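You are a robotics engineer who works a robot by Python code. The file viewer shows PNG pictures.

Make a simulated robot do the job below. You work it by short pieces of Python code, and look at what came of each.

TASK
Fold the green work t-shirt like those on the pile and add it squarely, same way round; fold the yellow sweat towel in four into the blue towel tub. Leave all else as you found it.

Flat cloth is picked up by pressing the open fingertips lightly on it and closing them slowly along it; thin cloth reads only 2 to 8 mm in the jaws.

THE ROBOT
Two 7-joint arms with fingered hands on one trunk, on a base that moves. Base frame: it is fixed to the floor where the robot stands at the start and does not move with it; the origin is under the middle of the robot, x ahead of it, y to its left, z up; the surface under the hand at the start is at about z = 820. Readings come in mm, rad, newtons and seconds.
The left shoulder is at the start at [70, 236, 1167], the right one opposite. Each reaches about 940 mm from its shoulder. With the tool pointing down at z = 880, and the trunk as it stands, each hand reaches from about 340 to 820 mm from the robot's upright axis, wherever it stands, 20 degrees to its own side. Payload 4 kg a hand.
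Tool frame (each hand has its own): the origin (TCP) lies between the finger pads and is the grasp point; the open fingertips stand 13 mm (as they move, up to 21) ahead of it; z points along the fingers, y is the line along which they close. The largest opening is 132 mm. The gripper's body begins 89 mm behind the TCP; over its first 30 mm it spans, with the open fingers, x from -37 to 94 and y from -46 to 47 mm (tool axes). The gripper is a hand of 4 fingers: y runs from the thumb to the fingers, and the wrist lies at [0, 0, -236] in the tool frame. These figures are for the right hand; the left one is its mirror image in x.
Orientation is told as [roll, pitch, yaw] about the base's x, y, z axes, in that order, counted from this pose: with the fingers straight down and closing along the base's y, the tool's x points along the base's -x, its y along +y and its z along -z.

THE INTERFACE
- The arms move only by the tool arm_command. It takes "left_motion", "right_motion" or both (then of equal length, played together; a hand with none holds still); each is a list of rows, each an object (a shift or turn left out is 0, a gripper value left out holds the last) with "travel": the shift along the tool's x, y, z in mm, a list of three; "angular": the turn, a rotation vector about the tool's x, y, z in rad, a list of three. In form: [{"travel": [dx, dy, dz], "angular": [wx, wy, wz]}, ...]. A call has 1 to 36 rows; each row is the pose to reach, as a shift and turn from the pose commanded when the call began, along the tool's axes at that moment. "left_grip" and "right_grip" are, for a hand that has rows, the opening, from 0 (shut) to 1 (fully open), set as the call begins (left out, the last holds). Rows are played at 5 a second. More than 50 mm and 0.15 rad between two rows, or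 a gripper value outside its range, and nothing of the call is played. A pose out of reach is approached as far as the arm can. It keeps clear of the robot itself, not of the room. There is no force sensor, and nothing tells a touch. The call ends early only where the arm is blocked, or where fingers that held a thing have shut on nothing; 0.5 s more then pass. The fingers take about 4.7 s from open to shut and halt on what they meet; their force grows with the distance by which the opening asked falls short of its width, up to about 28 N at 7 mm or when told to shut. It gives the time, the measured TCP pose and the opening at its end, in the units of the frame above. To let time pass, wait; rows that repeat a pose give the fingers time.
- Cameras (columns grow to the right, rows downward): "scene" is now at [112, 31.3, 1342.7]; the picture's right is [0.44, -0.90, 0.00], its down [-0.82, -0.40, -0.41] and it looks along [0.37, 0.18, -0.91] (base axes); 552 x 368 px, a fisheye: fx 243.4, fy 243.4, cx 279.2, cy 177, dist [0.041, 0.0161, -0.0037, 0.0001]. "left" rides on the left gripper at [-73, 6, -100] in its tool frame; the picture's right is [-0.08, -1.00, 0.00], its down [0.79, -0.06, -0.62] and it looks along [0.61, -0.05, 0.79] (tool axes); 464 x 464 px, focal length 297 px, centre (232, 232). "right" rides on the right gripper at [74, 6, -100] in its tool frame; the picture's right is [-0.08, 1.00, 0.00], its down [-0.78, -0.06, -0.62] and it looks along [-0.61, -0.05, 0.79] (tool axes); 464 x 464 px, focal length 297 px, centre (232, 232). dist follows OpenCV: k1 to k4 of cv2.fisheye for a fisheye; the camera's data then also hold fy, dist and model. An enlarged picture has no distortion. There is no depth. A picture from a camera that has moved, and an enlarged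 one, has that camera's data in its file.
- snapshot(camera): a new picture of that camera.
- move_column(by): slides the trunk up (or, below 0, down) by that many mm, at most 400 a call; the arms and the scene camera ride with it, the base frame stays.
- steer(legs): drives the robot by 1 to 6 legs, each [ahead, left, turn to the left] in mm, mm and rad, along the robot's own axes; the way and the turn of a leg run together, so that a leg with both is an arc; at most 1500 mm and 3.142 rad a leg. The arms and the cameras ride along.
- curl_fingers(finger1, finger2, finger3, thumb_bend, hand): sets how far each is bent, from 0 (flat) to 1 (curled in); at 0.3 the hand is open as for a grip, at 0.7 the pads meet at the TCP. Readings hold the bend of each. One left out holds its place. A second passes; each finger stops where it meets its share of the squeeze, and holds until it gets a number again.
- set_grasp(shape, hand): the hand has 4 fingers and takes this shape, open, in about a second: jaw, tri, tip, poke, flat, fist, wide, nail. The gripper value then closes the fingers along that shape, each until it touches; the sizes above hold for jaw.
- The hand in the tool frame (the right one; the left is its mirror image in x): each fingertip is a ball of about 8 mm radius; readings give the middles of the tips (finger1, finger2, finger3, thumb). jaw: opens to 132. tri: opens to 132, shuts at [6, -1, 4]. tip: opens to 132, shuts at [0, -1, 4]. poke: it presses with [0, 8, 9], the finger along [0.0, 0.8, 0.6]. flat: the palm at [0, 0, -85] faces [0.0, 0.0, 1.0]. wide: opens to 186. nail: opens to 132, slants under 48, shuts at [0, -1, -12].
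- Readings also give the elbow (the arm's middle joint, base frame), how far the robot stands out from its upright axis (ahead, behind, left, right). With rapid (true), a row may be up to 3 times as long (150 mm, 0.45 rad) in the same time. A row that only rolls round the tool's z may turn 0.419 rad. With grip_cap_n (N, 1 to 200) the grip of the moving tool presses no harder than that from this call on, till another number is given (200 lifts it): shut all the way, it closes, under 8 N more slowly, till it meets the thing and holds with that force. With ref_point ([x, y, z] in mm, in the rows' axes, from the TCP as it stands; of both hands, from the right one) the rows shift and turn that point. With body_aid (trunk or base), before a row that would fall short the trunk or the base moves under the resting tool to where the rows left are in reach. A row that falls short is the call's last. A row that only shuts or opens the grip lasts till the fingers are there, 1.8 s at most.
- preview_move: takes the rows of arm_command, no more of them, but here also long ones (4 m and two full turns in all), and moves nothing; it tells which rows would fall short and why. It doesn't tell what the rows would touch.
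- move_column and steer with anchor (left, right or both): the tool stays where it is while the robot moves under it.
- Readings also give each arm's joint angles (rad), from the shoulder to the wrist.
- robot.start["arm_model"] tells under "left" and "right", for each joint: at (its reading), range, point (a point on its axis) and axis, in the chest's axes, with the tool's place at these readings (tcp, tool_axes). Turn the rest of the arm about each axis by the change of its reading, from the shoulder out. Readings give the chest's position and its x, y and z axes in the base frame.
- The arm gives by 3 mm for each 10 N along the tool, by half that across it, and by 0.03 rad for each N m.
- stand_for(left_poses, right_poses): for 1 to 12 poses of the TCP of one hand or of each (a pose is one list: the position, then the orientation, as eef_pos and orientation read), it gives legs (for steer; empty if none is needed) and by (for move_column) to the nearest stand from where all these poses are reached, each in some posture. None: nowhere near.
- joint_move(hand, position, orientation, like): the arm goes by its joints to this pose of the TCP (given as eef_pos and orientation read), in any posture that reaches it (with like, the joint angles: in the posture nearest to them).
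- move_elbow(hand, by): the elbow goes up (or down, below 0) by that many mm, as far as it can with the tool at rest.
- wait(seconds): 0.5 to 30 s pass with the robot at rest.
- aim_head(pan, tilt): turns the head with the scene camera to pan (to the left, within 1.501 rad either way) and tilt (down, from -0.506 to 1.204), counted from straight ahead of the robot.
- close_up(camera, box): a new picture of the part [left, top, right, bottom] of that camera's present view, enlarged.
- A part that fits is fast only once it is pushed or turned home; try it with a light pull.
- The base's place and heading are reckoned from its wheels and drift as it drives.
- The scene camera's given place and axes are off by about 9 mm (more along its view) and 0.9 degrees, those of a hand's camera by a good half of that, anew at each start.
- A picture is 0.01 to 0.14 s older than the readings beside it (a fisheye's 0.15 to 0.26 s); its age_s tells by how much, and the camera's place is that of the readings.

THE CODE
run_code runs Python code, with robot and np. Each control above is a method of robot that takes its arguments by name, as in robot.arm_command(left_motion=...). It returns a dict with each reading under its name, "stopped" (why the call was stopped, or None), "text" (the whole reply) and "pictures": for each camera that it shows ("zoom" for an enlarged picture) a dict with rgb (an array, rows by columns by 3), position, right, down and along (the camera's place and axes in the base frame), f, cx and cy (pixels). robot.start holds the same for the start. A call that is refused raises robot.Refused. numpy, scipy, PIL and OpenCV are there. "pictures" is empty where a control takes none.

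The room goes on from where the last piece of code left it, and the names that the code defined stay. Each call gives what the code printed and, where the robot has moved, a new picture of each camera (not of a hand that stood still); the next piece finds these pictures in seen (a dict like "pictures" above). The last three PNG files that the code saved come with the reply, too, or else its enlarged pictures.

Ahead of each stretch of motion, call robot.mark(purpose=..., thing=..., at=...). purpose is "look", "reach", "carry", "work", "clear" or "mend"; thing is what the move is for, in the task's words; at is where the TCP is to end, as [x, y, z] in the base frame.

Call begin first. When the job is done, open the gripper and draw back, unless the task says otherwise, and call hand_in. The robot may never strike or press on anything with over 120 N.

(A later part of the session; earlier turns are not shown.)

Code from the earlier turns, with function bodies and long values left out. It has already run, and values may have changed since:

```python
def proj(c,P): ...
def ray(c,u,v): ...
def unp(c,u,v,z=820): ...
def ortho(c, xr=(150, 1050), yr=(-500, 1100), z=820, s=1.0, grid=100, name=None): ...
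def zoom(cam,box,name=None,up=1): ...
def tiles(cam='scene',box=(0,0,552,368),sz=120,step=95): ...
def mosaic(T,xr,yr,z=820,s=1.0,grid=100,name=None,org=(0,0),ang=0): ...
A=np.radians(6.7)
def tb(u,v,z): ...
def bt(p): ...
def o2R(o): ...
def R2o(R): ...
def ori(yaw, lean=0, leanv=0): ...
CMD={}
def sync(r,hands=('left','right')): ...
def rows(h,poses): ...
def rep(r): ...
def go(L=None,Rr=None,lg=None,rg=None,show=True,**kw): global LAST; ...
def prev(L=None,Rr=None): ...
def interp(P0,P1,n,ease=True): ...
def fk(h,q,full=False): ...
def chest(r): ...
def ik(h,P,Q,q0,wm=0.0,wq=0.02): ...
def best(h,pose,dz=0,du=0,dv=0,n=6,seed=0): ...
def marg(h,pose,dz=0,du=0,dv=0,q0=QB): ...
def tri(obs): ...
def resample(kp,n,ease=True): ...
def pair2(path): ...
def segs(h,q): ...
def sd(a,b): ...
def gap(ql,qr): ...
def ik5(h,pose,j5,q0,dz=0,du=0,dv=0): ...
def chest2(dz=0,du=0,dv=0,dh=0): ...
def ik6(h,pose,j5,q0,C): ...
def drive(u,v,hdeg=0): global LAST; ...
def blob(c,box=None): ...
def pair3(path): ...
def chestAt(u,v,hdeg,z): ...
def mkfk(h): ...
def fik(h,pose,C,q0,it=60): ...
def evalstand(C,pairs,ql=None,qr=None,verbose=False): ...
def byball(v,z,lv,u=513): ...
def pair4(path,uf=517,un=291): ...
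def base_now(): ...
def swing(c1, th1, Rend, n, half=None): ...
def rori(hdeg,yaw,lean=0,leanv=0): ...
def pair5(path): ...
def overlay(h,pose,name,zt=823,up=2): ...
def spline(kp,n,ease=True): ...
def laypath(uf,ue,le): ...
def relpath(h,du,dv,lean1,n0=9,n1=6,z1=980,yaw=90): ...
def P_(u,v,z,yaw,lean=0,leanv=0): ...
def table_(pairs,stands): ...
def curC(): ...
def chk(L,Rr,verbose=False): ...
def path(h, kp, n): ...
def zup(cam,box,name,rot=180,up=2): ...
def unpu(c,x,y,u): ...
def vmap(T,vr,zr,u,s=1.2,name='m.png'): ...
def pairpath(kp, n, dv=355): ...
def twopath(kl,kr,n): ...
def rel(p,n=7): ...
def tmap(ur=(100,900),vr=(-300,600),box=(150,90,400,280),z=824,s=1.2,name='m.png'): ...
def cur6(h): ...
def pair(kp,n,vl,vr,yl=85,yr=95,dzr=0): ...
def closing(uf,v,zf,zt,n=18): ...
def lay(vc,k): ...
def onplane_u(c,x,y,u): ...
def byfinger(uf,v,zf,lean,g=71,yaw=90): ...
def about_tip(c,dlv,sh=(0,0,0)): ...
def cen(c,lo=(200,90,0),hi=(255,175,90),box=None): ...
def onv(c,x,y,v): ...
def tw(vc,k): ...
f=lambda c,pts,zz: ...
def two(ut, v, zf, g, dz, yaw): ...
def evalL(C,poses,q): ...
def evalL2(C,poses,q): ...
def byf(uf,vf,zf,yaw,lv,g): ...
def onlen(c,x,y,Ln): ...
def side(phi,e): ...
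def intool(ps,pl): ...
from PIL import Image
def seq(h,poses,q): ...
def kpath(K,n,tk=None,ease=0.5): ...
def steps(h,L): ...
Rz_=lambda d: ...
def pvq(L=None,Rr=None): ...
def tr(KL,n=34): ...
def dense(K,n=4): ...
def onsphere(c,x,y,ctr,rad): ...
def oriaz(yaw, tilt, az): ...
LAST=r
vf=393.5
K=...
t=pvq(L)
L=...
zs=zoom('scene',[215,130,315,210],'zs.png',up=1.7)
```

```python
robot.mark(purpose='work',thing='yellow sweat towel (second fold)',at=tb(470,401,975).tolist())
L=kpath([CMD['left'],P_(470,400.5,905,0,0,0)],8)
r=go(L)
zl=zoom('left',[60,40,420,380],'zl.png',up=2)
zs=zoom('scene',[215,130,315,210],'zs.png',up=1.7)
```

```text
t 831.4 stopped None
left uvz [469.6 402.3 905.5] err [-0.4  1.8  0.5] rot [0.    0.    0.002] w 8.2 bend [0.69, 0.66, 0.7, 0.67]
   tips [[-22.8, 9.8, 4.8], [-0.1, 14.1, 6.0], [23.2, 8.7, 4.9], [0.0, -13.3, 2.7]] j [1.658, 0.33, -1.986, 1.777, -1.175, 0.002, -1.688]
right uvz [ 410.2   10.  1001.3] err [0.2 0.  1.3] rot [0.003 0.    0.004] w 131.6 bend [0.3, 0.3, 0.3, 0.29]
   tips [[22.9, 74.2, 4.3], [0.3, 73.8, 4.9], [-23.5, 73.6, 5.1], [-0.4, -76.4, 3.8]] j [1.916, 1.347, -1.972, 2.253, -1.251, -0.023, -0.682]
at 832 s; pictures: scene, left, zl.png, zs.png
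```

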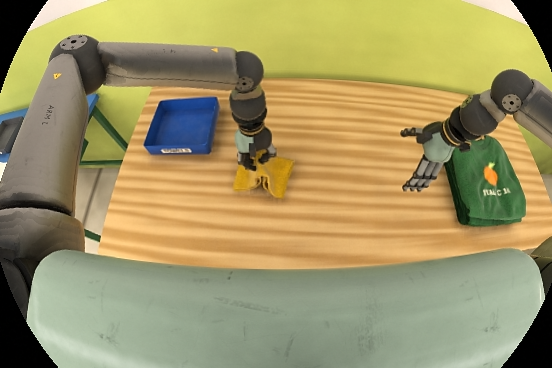

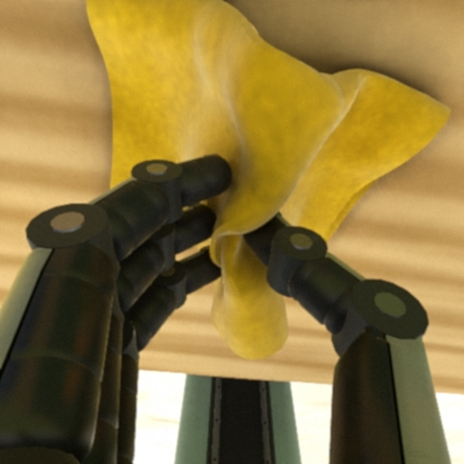

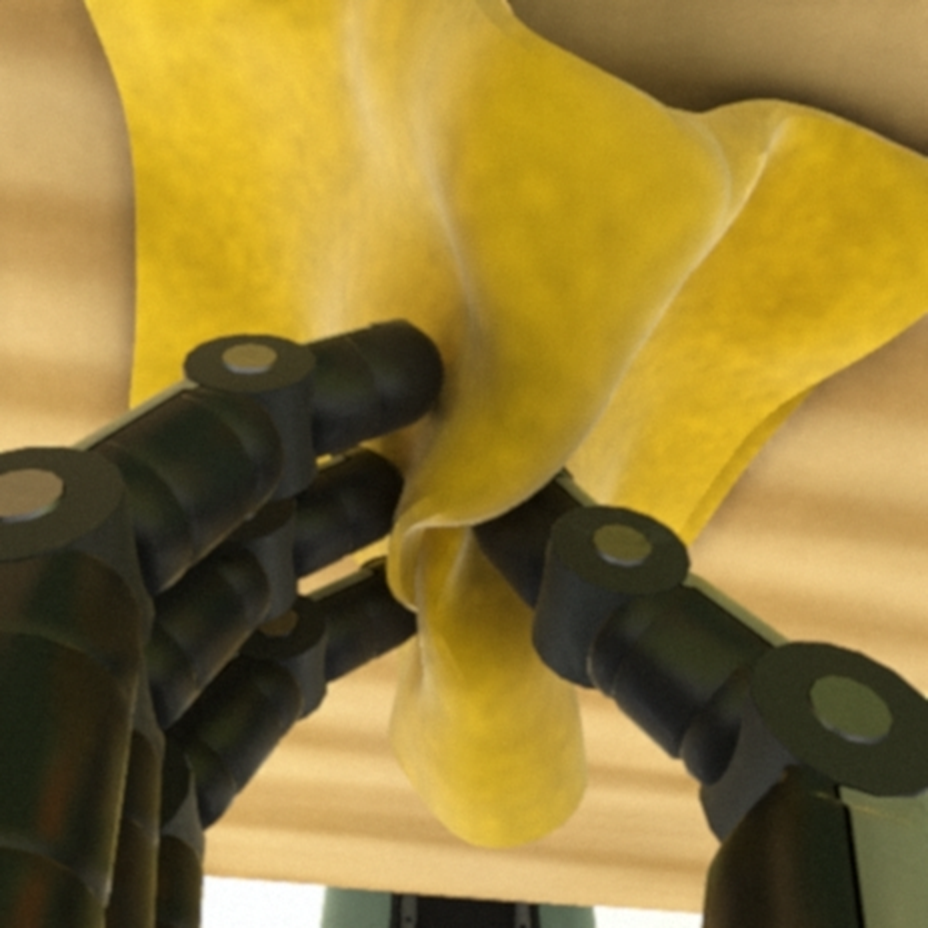

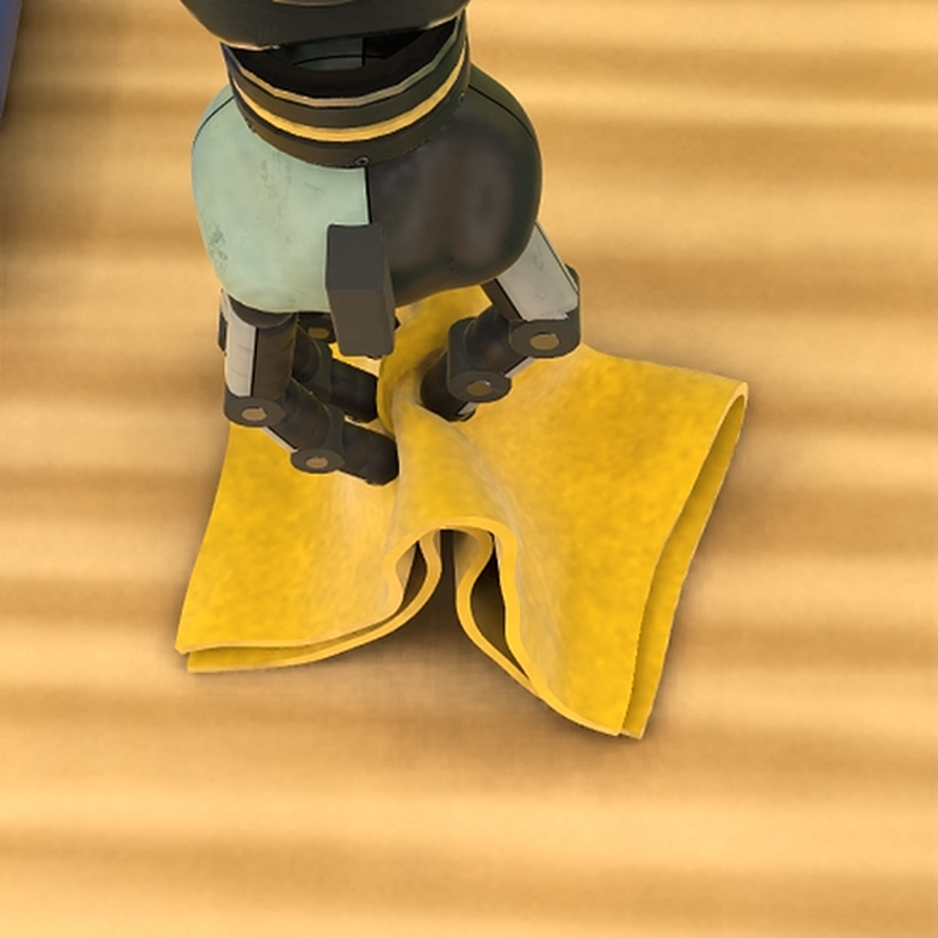

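```python
L=kpath([CMD['left'],P_(474,402,960,0,0,0),P_(520,415,995,0,0,2),P_(600,440,990,-1,0,4),P_(657,462,978,-2,0,6)],20,[0,0.24,0.47,0.75,1])
t=pvq(L);print(t,steps('left',L))
if 'every row' in t:
    robot.mark(purpose='carry',thing='yellow sweat towel',at=tb(657,705,862).tolist())
    r=go(L)
    zl=zoom('left',[60,0,420,380],'zl.png',up=2)
    zs=zoom('scene',[195,80,285,165],'zs.png',up=1.8)
```

```text
every row is in reach (np.float64(19.6), 0.011)
t 836.0 stopped None
left uvz [657.9 462.6 978.5] err [0.9 0.6 0.5] rot [ 0.002 -0.004  0.002] w 7.0 bend [0.69, 0.67, 0.7, 0.67]
   tips [[-22.8, 9.8, 4.8], [0.5, 13.2, 6.3], [23.2, 8.7, 4.9], [-0.9, -14.0, 3.4]] j [1.77, 0.255, -2.117, 1.087, -1.117, 0.456, -2.264]
right uvz [ 410.4    9.9 1000.9] err [ 0.4 -0.1  0.9] rot [0.005 0.002 0.004] w 131.6 bend [0.3, 0.3, 0.3, 0.29]
   tips [[22.9, 74.2, 4.3], [0.3, 73.8, 4.9], [-23.5, 73.6, 5.1], [-0.4, -76.4, 3.8]] j [1.911, 1.349, -1.977, 2.251, -1.244, -0.03, -0.686]
at 837 s; pictures: scene, left, zl.png, zs.png
```

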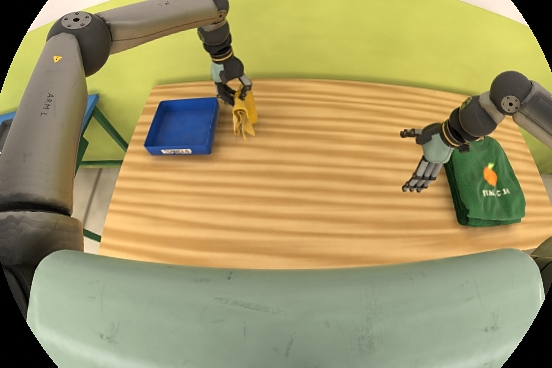

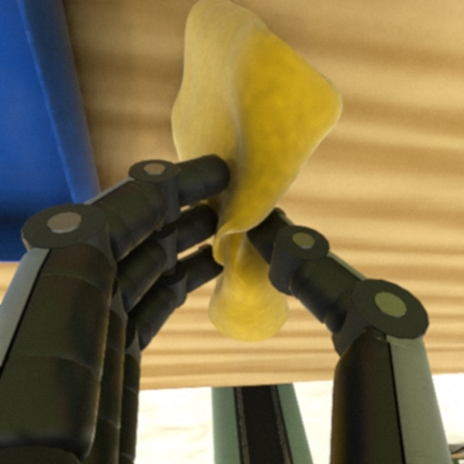

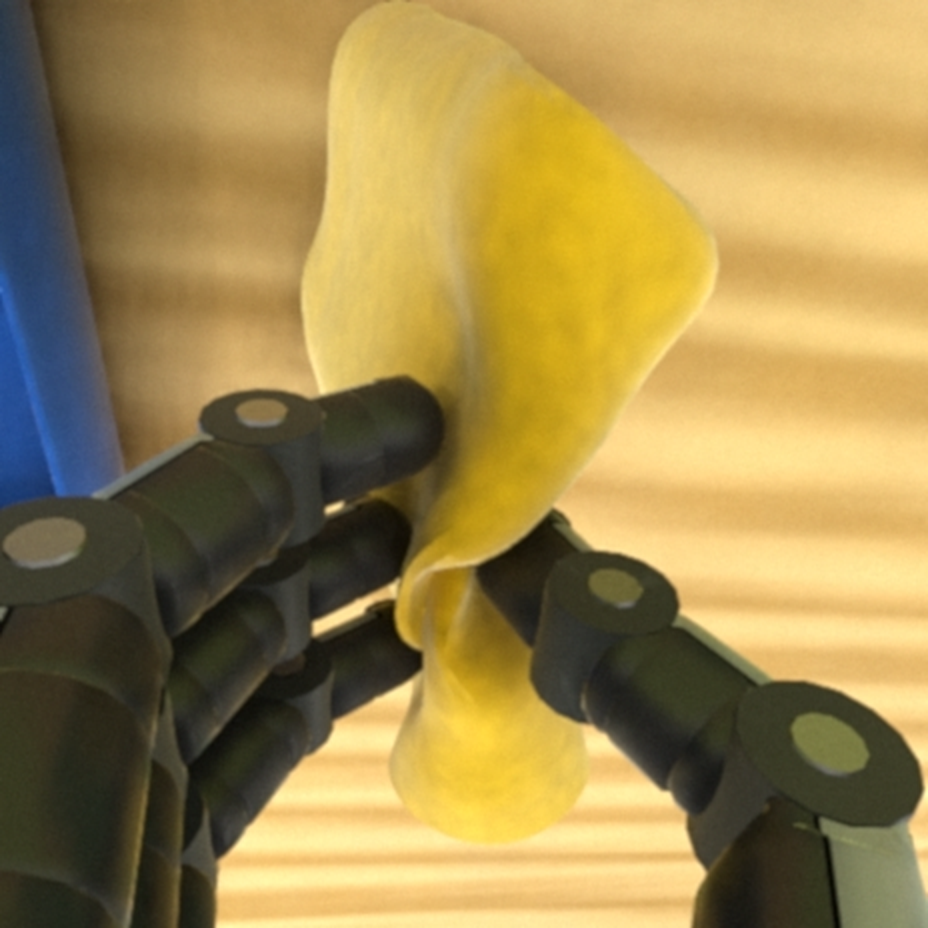

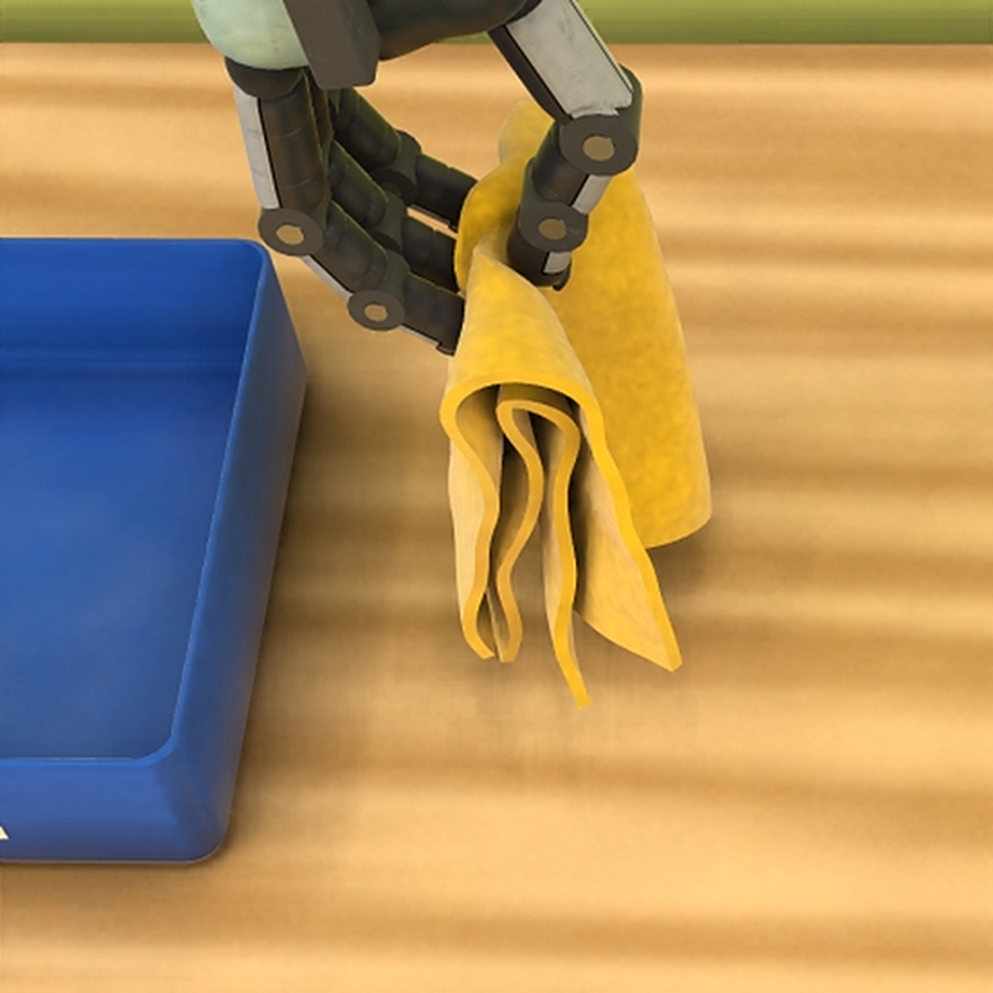

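```python
K=[CMD['left'],P_(657,540,962,-2,0,9),P_(657,605,932,-2,0,13),P_(657,662,897,-2,0,14),P_(657,697,874,-2,0,11),P_(657,715,862,-2,0,8)]
L=kpath(K,24,[0,0.24,0.47,0.69,0.87,1])
t=pvq(L);print(t,steps('left',L))
if 'every row' in t:
    robot.mark(purpose='carry',thing='yellow sweat towel',at=L[-1][0].tolist())
    r=go(L)
    zl=zoom('left',[100,0,464,380],'zl.png',up=2)
    zs=zoom('scene',[140,90,230,165],'zs.png',up=1.8)
```

```text
every row is in reach (np.float64(16.5), 0.016)
t 844.5 stopped None
left uvz [657.4 715.3 861.8] err [ 0.4  0.3 -0.2] rot [-0.003 -0.    -0.002] w 6.1 bend [0.68, 0.66, 0.69, 0.67]
   tips [[-23.2, 10.8, 5.8], [0.5, 13.2, 6.3], [22.9, 9.2, 6.6], [-0.2, -15.3, 4.0]] j [1.567, 0.527, -2.339, 0.803, -0.876, 0.628, -2.674]
right uvz [ 410.4   10.9 1001. ] err [0.4 0.9 1. ] rot [0.003 0.002 0.004] w 131.6 bend [0.3, 0.3, 0.3, 0.29]
   tips [[22.9, 74.2, 4.3], [0.3, 73.8, 4.9], [-23.5, 73.6, 5.1], [-0.4, -76.4, 3.8]] j [1.911, 1.347, -1.977, 2.251, -1.244, -0.03, -0.686]
at 844 s; pictures: scene, left, zl.png, zs.png
```

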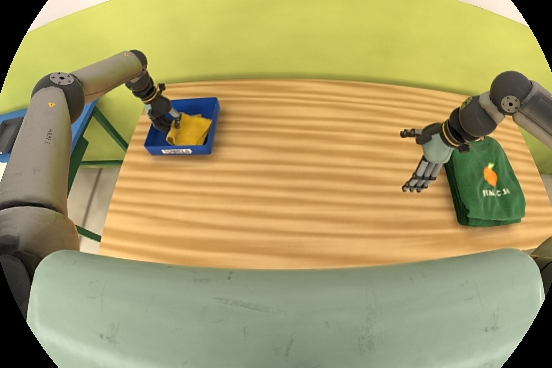

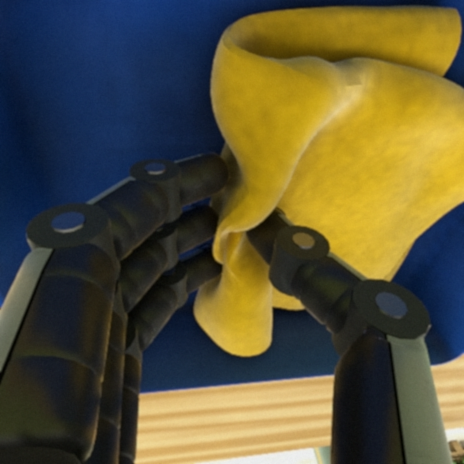

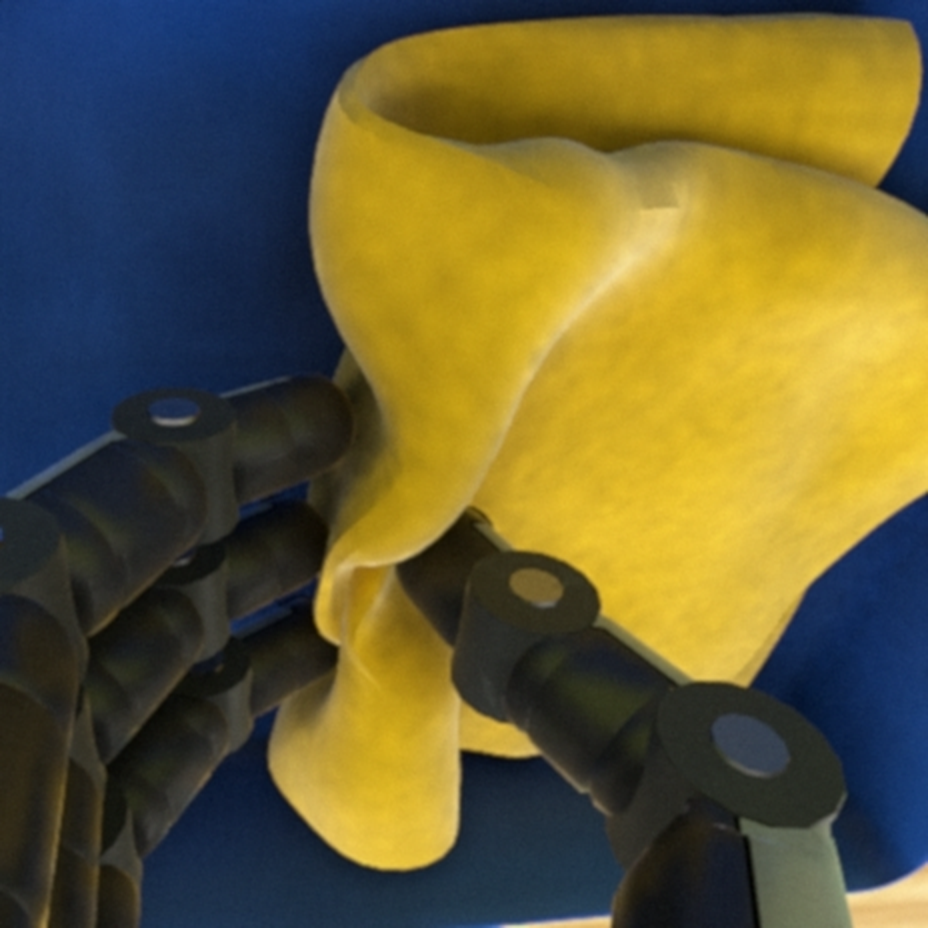

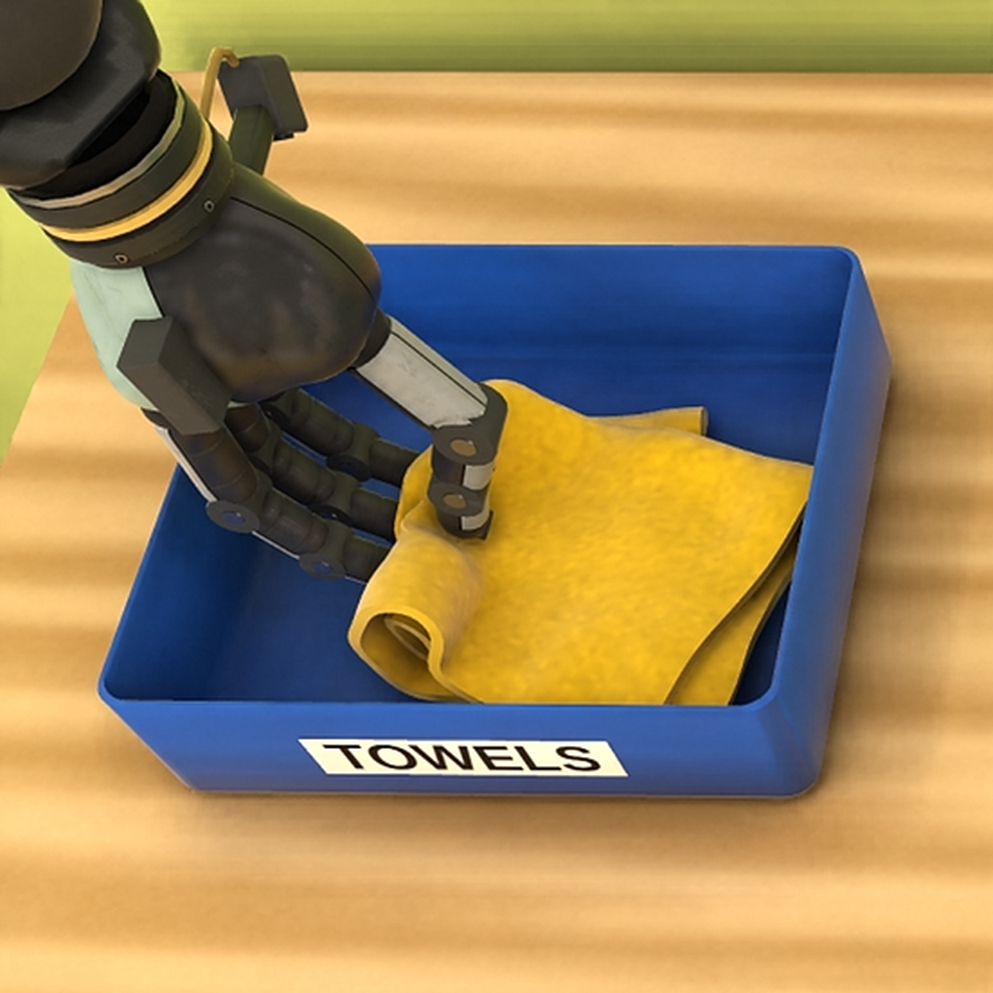

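```python
zs=zoom('scene',[165,110,220,152],'zs.png',up=1.9)
zl=zoom('left',[0,0,464,464],'zl.png',up=2)
zs_c=dict(zs);zs_c['position']=np.array(zs['position'])+tb(11.7,15.7,0)
m1=mosaic([zs_c],(540,780),(540,800),z=832,s=2.4,grid=50,ang=A)
m2=mosaic([zl],(540,780),(540,800),z=832,s=2.4,grid=50,ang=A)
Image.fromarray(np.hstack([m1,m2])).save('m.png')
```

```text
at 844 s; pictures: zs.png, zl.png, m.png
```

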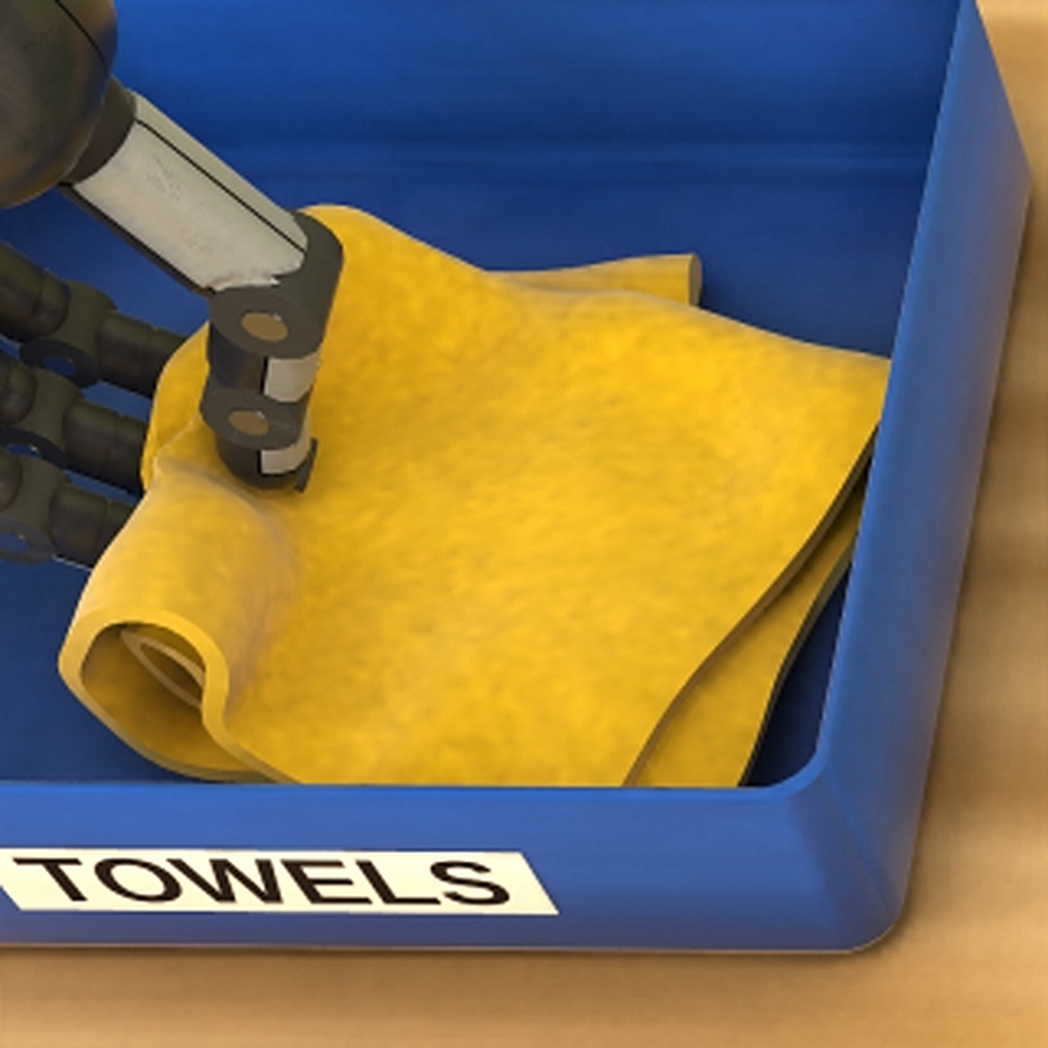

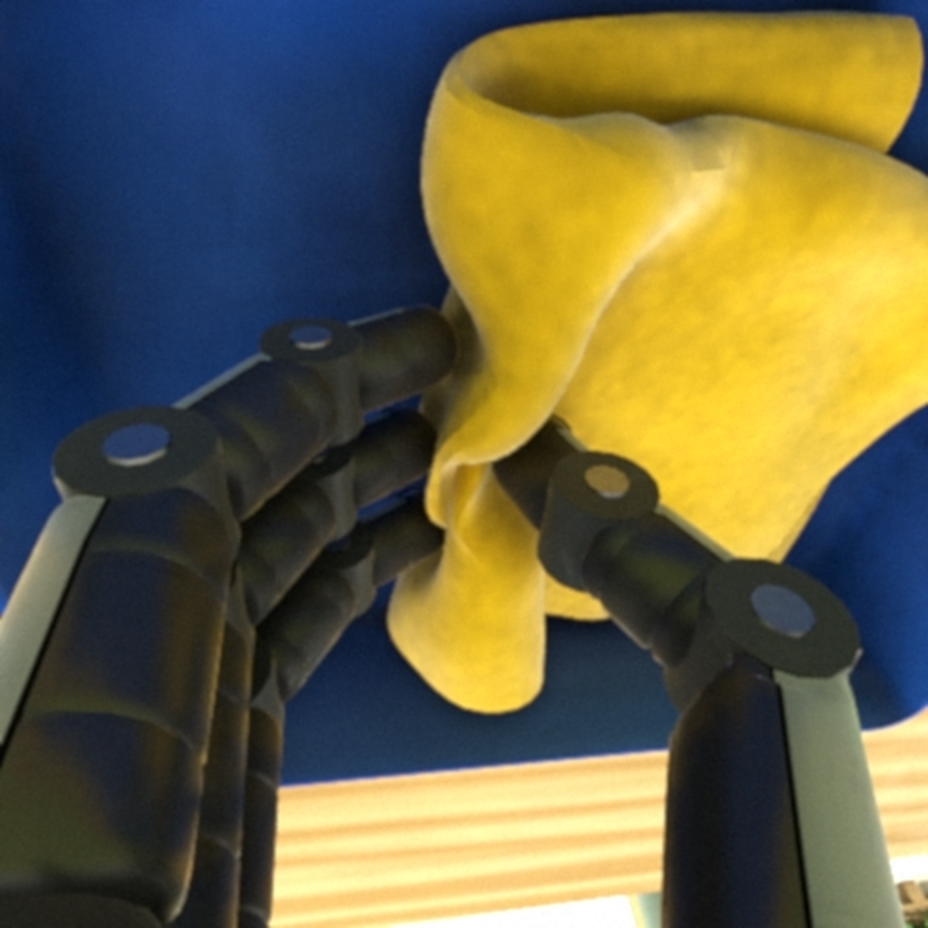

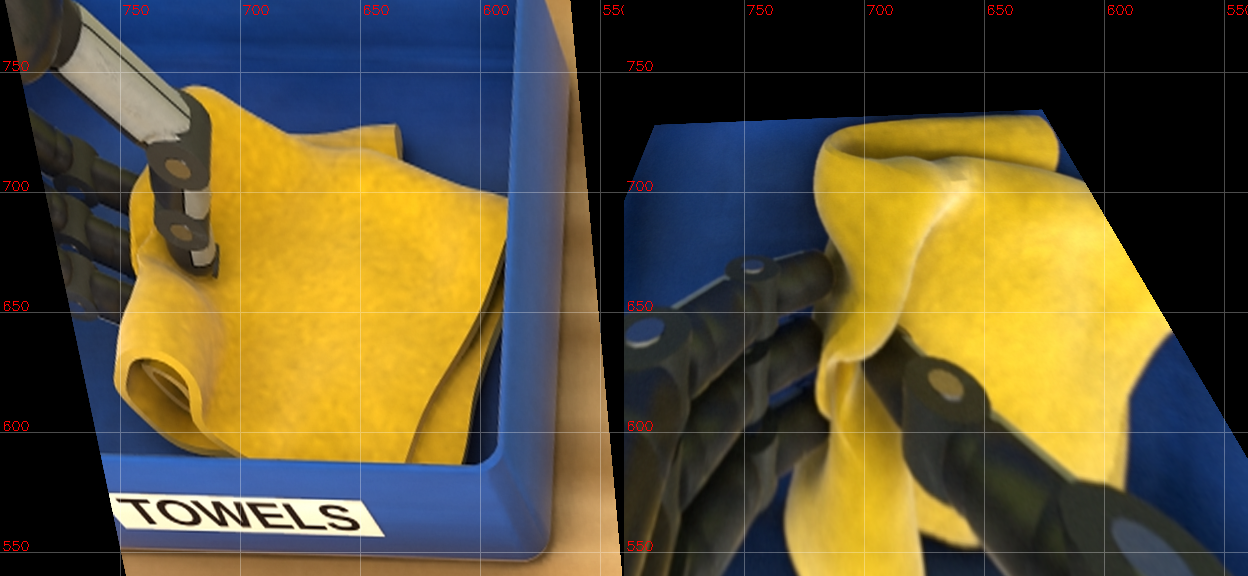

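```python
L=kpath([CMD['left'],P_(657,724,862,-2,0,6),P_(657,730,868,-2,0,3),P_(657,742,880,-2,0,0),P_(655,735,915,-2,-2,0),P_(650,690,945,-2,-4,0)],18,[0,0.15,0.35,0.52,0.75,1])
t=pvq(L);print(t,steps('left',L))
if 'every row' in t:
    robot.mark(purpose='clear',thing='yellow sweat towel',at=L[-1][0].tolist())
    r=go(L[:2],show=False)
    r=go(L[2:],lg=0.24)
    zs=zoom('scene',[155,105,222,155],'zs.png',up=1.8)
    zl=zoom('left',[0,0,464,464],'zl.png',up=2)
    zs_c=dict(zs);zs_c['position']=np.array(zs['position'])+tb(11.7,15.7,0)
    m1=mosaic([zs_c],(540,780),(540,800),z=832,s=2.4,grid=50,ang=A)
    m2=mosaic([zl],(540,780),(540,800),z=832,s=2.4,grid=50,ang=A)
    Image.fromarray(np.hstack([m1,m2])).save('m.png')
```

```text
every row is in reach (np.float64(11.7), 0.024)
t 849.1 stopped None
left uvz [649.5 690.8 944.9] err [-0.5  0.8 -0.1] rot [-0.     0.004  0.003] w 31.3 bend [0.61, 0.6, 0.61, 0.61]
   tips [[-23.3, 22.9, 5.4], [0.1, 23.6, 4.9], [23.7, 24.5, 4.7], [-0.1, -25.9, 3.1]] j [1.812, 0.613, -2.299, 1.197, -1.019, 0.347, -2.519]
right uvz [ 410.5   10.9 1000.9] err [0.5 0.9 0.9] rot [0.003 0.002 0.004] w 131.6 bend [0.3, 0.3, 0.3, 0.29]
   tips [[22.9, 74.2, 4.3], [0.3, 73.8, 4.9], [-23.5, 73.6, 5.1], [-0.4, -76.4, 3.8]] j [1.909, 1.347, -1.977, 2.251, -1.244, -0.03, -0.686]
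at 849 s; pictures: scene, left, zs.png, zl.png, m.png
```

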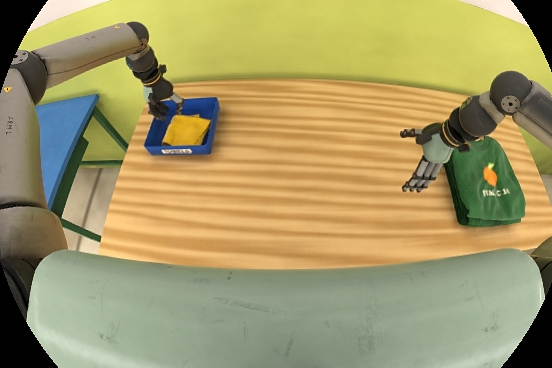

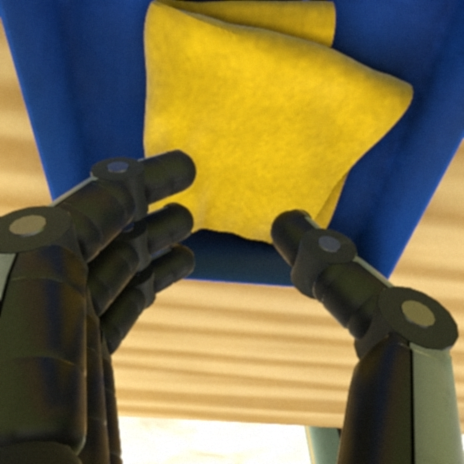

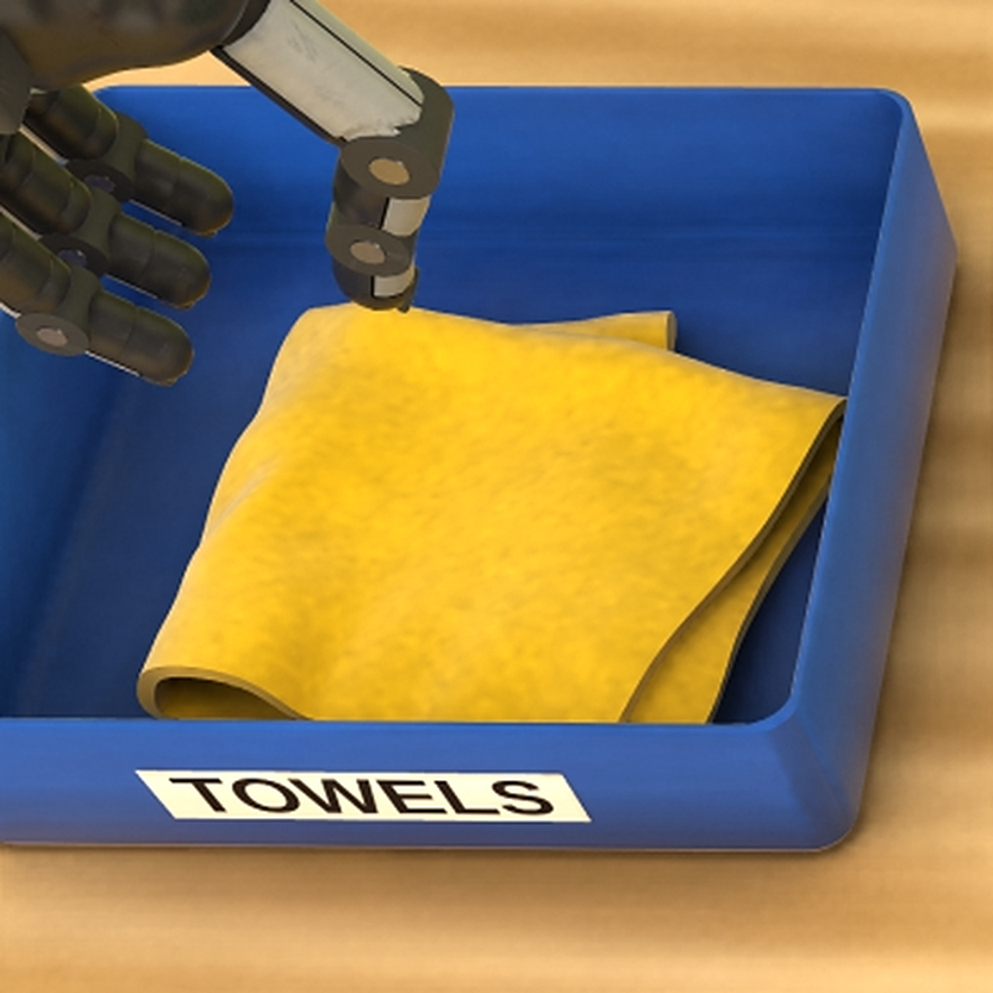

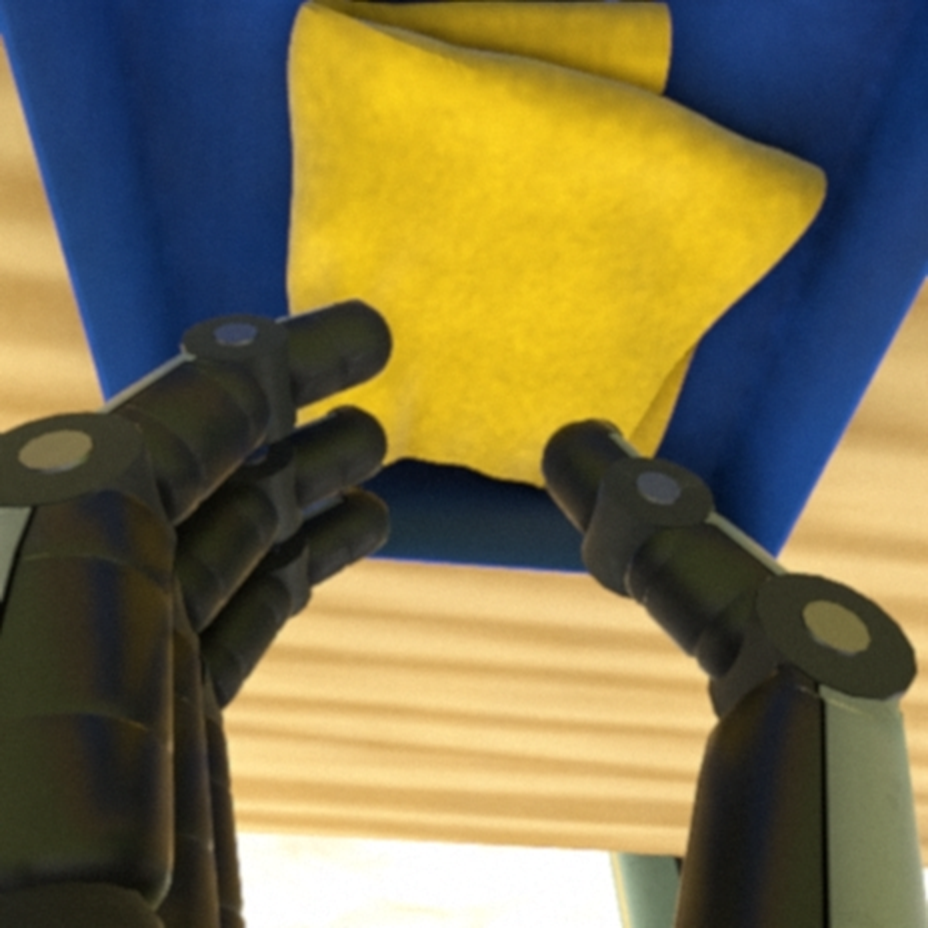

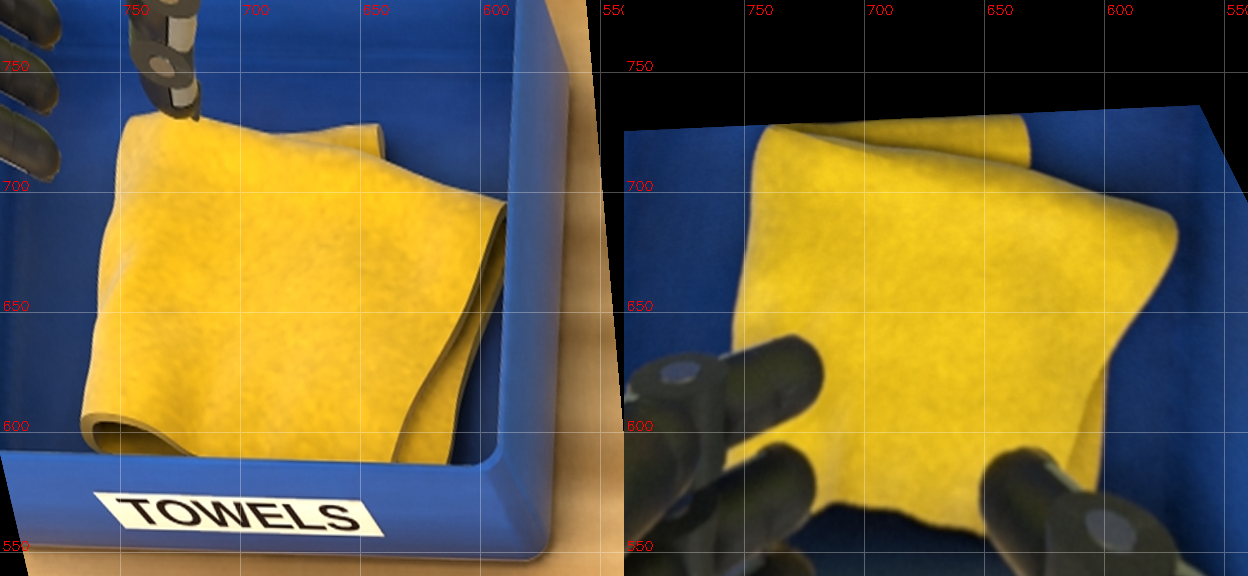

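```python
print('right rim inner',f(zl,[(905,265),(765,555),(928,215)],878),'outer',f(zl,[(928,277),(780,556)],878))
print('left rim',f(zl,[(5,30),(105,400)],878),'near rim',f(zl,[(370,560),(580,572)],878))
print('top far corner',tri([(zl,825/2,185/2),(zs_c,843/1.8,402/1.8)]))
print('L3 edge',f(zl,[(810,220),(760,280),(700,340),(675,405),(655,455)],828),f(zs_c,[(825/1.8,500/1.8),(765/1.8,585/1.8),(735/1.8,660/1.8),(708/1.8,720/1.8)],828))
print('bottom far corner',f(zl,[(668,5),(668,60)],829))
print('spine',f(zl,[(302,8),(290,100),(288,280)],835))
```

```text
right rim inner [[592.0, 176.0], [-414.0, -829.0], [634.0, 219.0]] outer [[581.0, 142.0], [-425.0, -886.0]]
left rim [[711.0, 801.0], [363.0, 821.0]] near rim [[-512.0, 245.0], [-682.0, -497.0]]
top far corner (array([686.3, 582.5, 846.1]), [[-7.6, 4.3], [6.1, -6.4]])
L3 edge [[601.0, 178.0], [530.0, 147.0], [433.0, 116.0], [280.0, 6.0], [98.0, -123.0]] [[663.0, 593.0], [635.0, 606.0], [610.0, 611.0], [591.0, 616.0]]
bottom far corner [[740.0, 436.0], [713.0, 412.0]]
spine [[728.0, 653.0], [679.0, 653.0], [516.0, 629.0]]
at 849 s; pictures: none, as the robot has not moved
```

```python
h2=lambda P:[(x/2,y/2) for x,y in P]
print('right rim inner',f(zl,h2([(905,275),(768,553)]),878),'outer',f(zl,h2([(928,277),(780,556)]),878))
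print('left rim',f(zl,h2([(5,30),(105,400)]),878),'near rim',f(zl,h2([(370,560),(580,572)]),878))
print('L3 edge',f(zl,h2([(810,220),(760,280),(700,340),(675,405),(655,455)]),830))
print('bottom far corner',f(zl,h2([(668,5),(668,60)]),829))
print('spine',f(zl,h2([(302,8),(290,100),(288,280)]),835))
```

```text
right rim inner [[671.0, 565.0], [563.0, 568.0]] outer [[671.0, 558.0], [562.0, 563.0]]
left rim [[717.0, 800.0], [620.0, 805.0]] near rim [[553.0, 723.0], [550.0, 639.0]]
L3 edge [[675.0, 570.0], [654.0, 581.0], [630.0, 597.0], [601.0, 600.0], [576.0, 602.0]]
bottom far corner [[732.0, 634.0], [719.0, 631.0]]
spine [[726.0, 740.0], [704.0, 746.0], [648.0, 753.0]]
at 849 s; pictures: none, as the robot has not moved
```

```python
import inspect
print(CMD)
r=robot.snapshot(camera='left'); 
from PIL import Image
Image.fromarray(r['pictures']['left']['rgb']).resize((928,928),Image.LANCZOS).save('l0.png')
zoom('scene',[155,105,222,155],'s0.png',2)
print(r['text'][:2500])
```

```text
{'left': (array([565.0581136, 761.1237273, 945.       ]), array([[-0.99421955, -0.08202294,  0.06928008],
       [-0.08165448,  0.99662747,  0.00813854],
       [-0.06971398,  0.00243447, -0.99756405]])), 'right': (array([ 406.03325894,   57.76670871, 1000.        ]), array([[ 0.10531784, -0.98235612,  0.15454645],
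       [-0.98409807, -0.08060282,  0.15828513],
       [-0.14303549, -0.16875911, -0.97522367]]))}
taken
at 849 s; pictures: l0.png, s0.png
```

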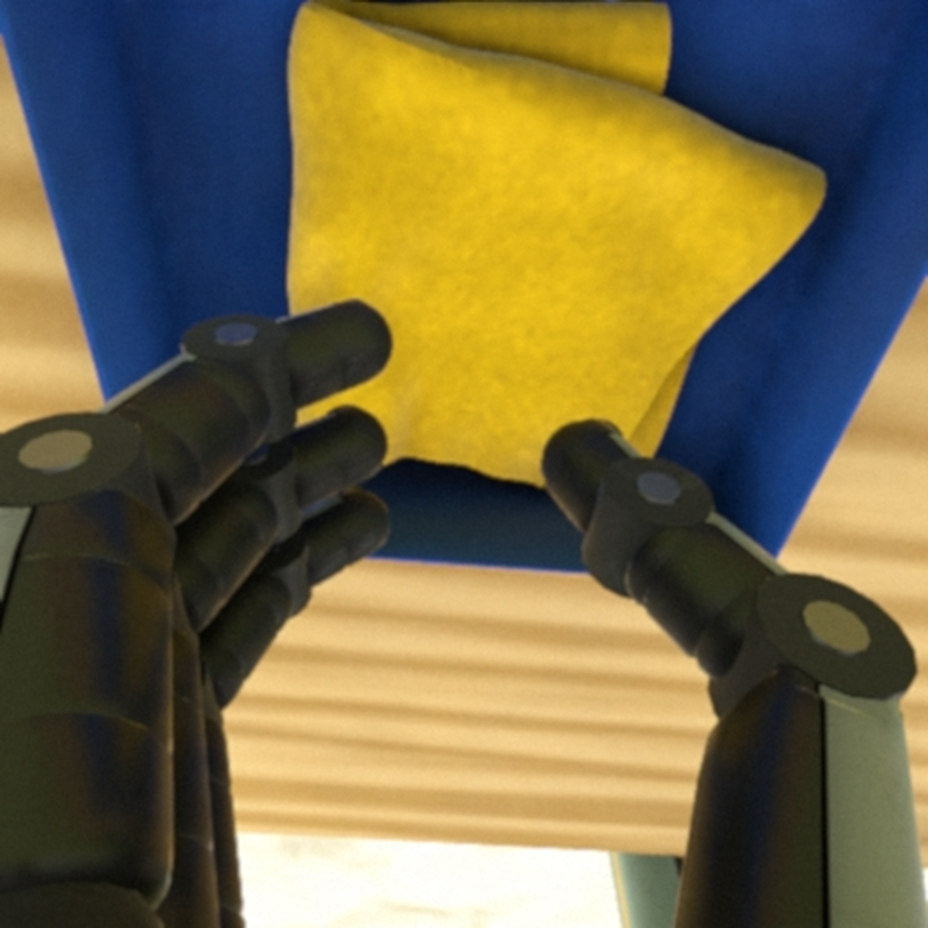

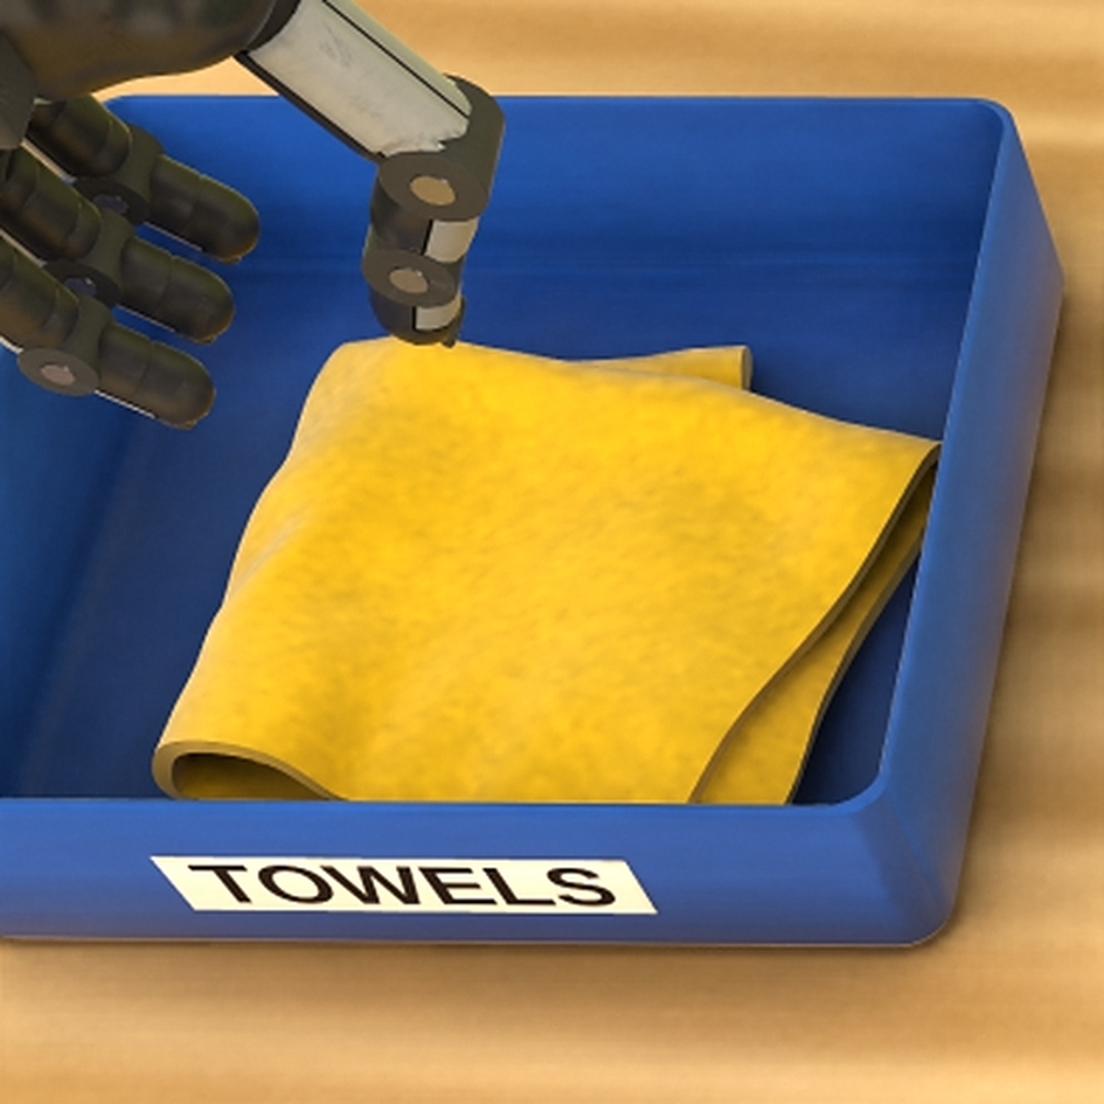

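```python
print(LAST['text'][:3000])
c=r['pictures']['left']
mosaic([c],(520,780),(540,820),z=832,s=3.5,grid=20,ang=A,name='m0.png');
```

```text
t: 849.1
left_eef_pos: [564.5, 761.9, 944.9]
left_orientation: [0.002, -0.066, 0.085]
left_width: 31.3
left_shape: jaw
left_bend: [0.61, 0.6, 0.61, 0.61]
left_fingertips: [[-23.3, 22.9, 5.4], [0.1, 23.6, 4.9], [23.7, 24.5, 4.7], [-0.1, -25.9, 3.1]]
left_joint angles: [1.812, 0.613, -2.299, 1.197, -1.019, 0.347, -2.519]
left_elbow: [272.3, 789.0, 1366.0]
right_eef_pos: [406.4, 58.7, 1000.9]
right_orientation: [-0.169, -0.147, 1.681]
right_width: 131.6
right_shape: jaw
right_bend: [0.3, 0.3, 0.3, 0.29]
right_fingertips: [[22.9, 74.2, 4.3], [0.3, 73.8, 4.9], [-23.5, 73.6, 5.1], [-0.4, -76.4, 3.8]]
right_joint angles: [1.909, 1.347, -1.977, 2.251, -1.244, -0.03, -0.686]
right_elbow: [175.0, -207.9, 1339.1]
left joints allow a turn about the tool's z of: [0.524, -5.76]
trunk travel left (down, up): [-795.0, 145.0]
robot x, y, heading: [-49.4, 340.8, 0.101]
stands out: [740.0, 290.0, 500.0, 640.0]
chest position: [-46.5, 341.1, 1314.9]
chest axes: [[0.9955, 0.0948, -0.0035], [-0.0948, 0.9955, 0.0003], [0.0035, 0.0, 1.0]]
head pan, tilt: [0.0, 1.1]
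at 849 s; pictures: m0.png
```

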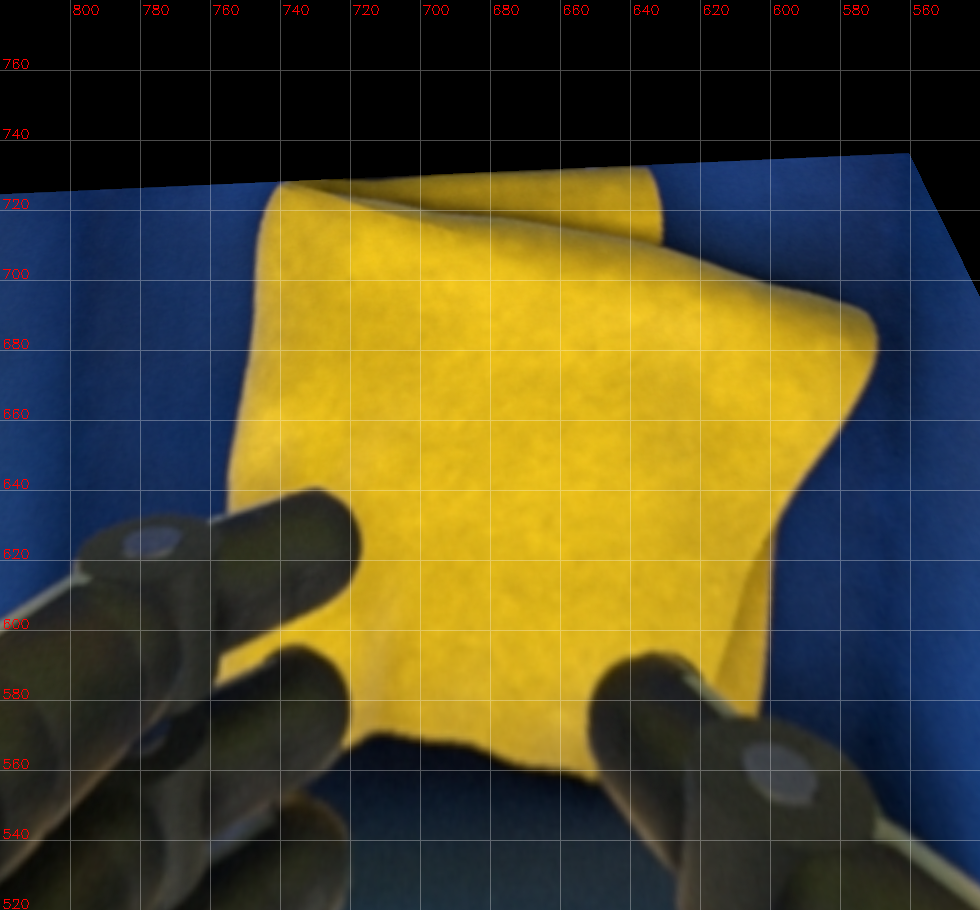

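```python
g=29.5
K=[CMD['left'],P_(*byf(646,660,885,-11,17,g)),P_(*byf(643,644,856,-14,22,g)),P_(*byf(643,644,843.5,-14,22,g))]
L1=kpath(K,12,[0,.5,.8,1])
print(steps('left',L1),pvq(L1))
for lv in (22,-9):
    x=byf(655,676,843.5,-14,lv,g);print(x.round(1))
    R=ori(-14,0,lv);p=tb(*x[:3])
    for nm,q in [('f1',[-23,g,5]),('f3',[23,g,5]),('th',[0,-g-2,3.5])]:
        print(nm,bt(p+R@np.array(q)).round(1))
L2=interp(L1[-1],P_(*byf(655,676,843.5,-14,22,g)),6)
L3=interp(L2[-1],P_(*byf(655,676,843.5,-14,-9,g)),6)
print(pvq(L1+L2+L3))
```

```text
(np.float64(13.9), 0.067) every row is in reach
[647.9 651.3 858.9 -14.    0.   22. ]
f1 [677.3 670.8 845.6]
f3 [632.7 681.2 841.4]
th [640.2 621.7 867.1]
[647.9 646.9 844.  -14.    0.   -9. ]
f1 [677.3 670.5 842.6]
f3 [632.7 681.5 844.4]
th [640.2 617.3 835.7]
every row is in reach
at 849 s; pictures: scene
```

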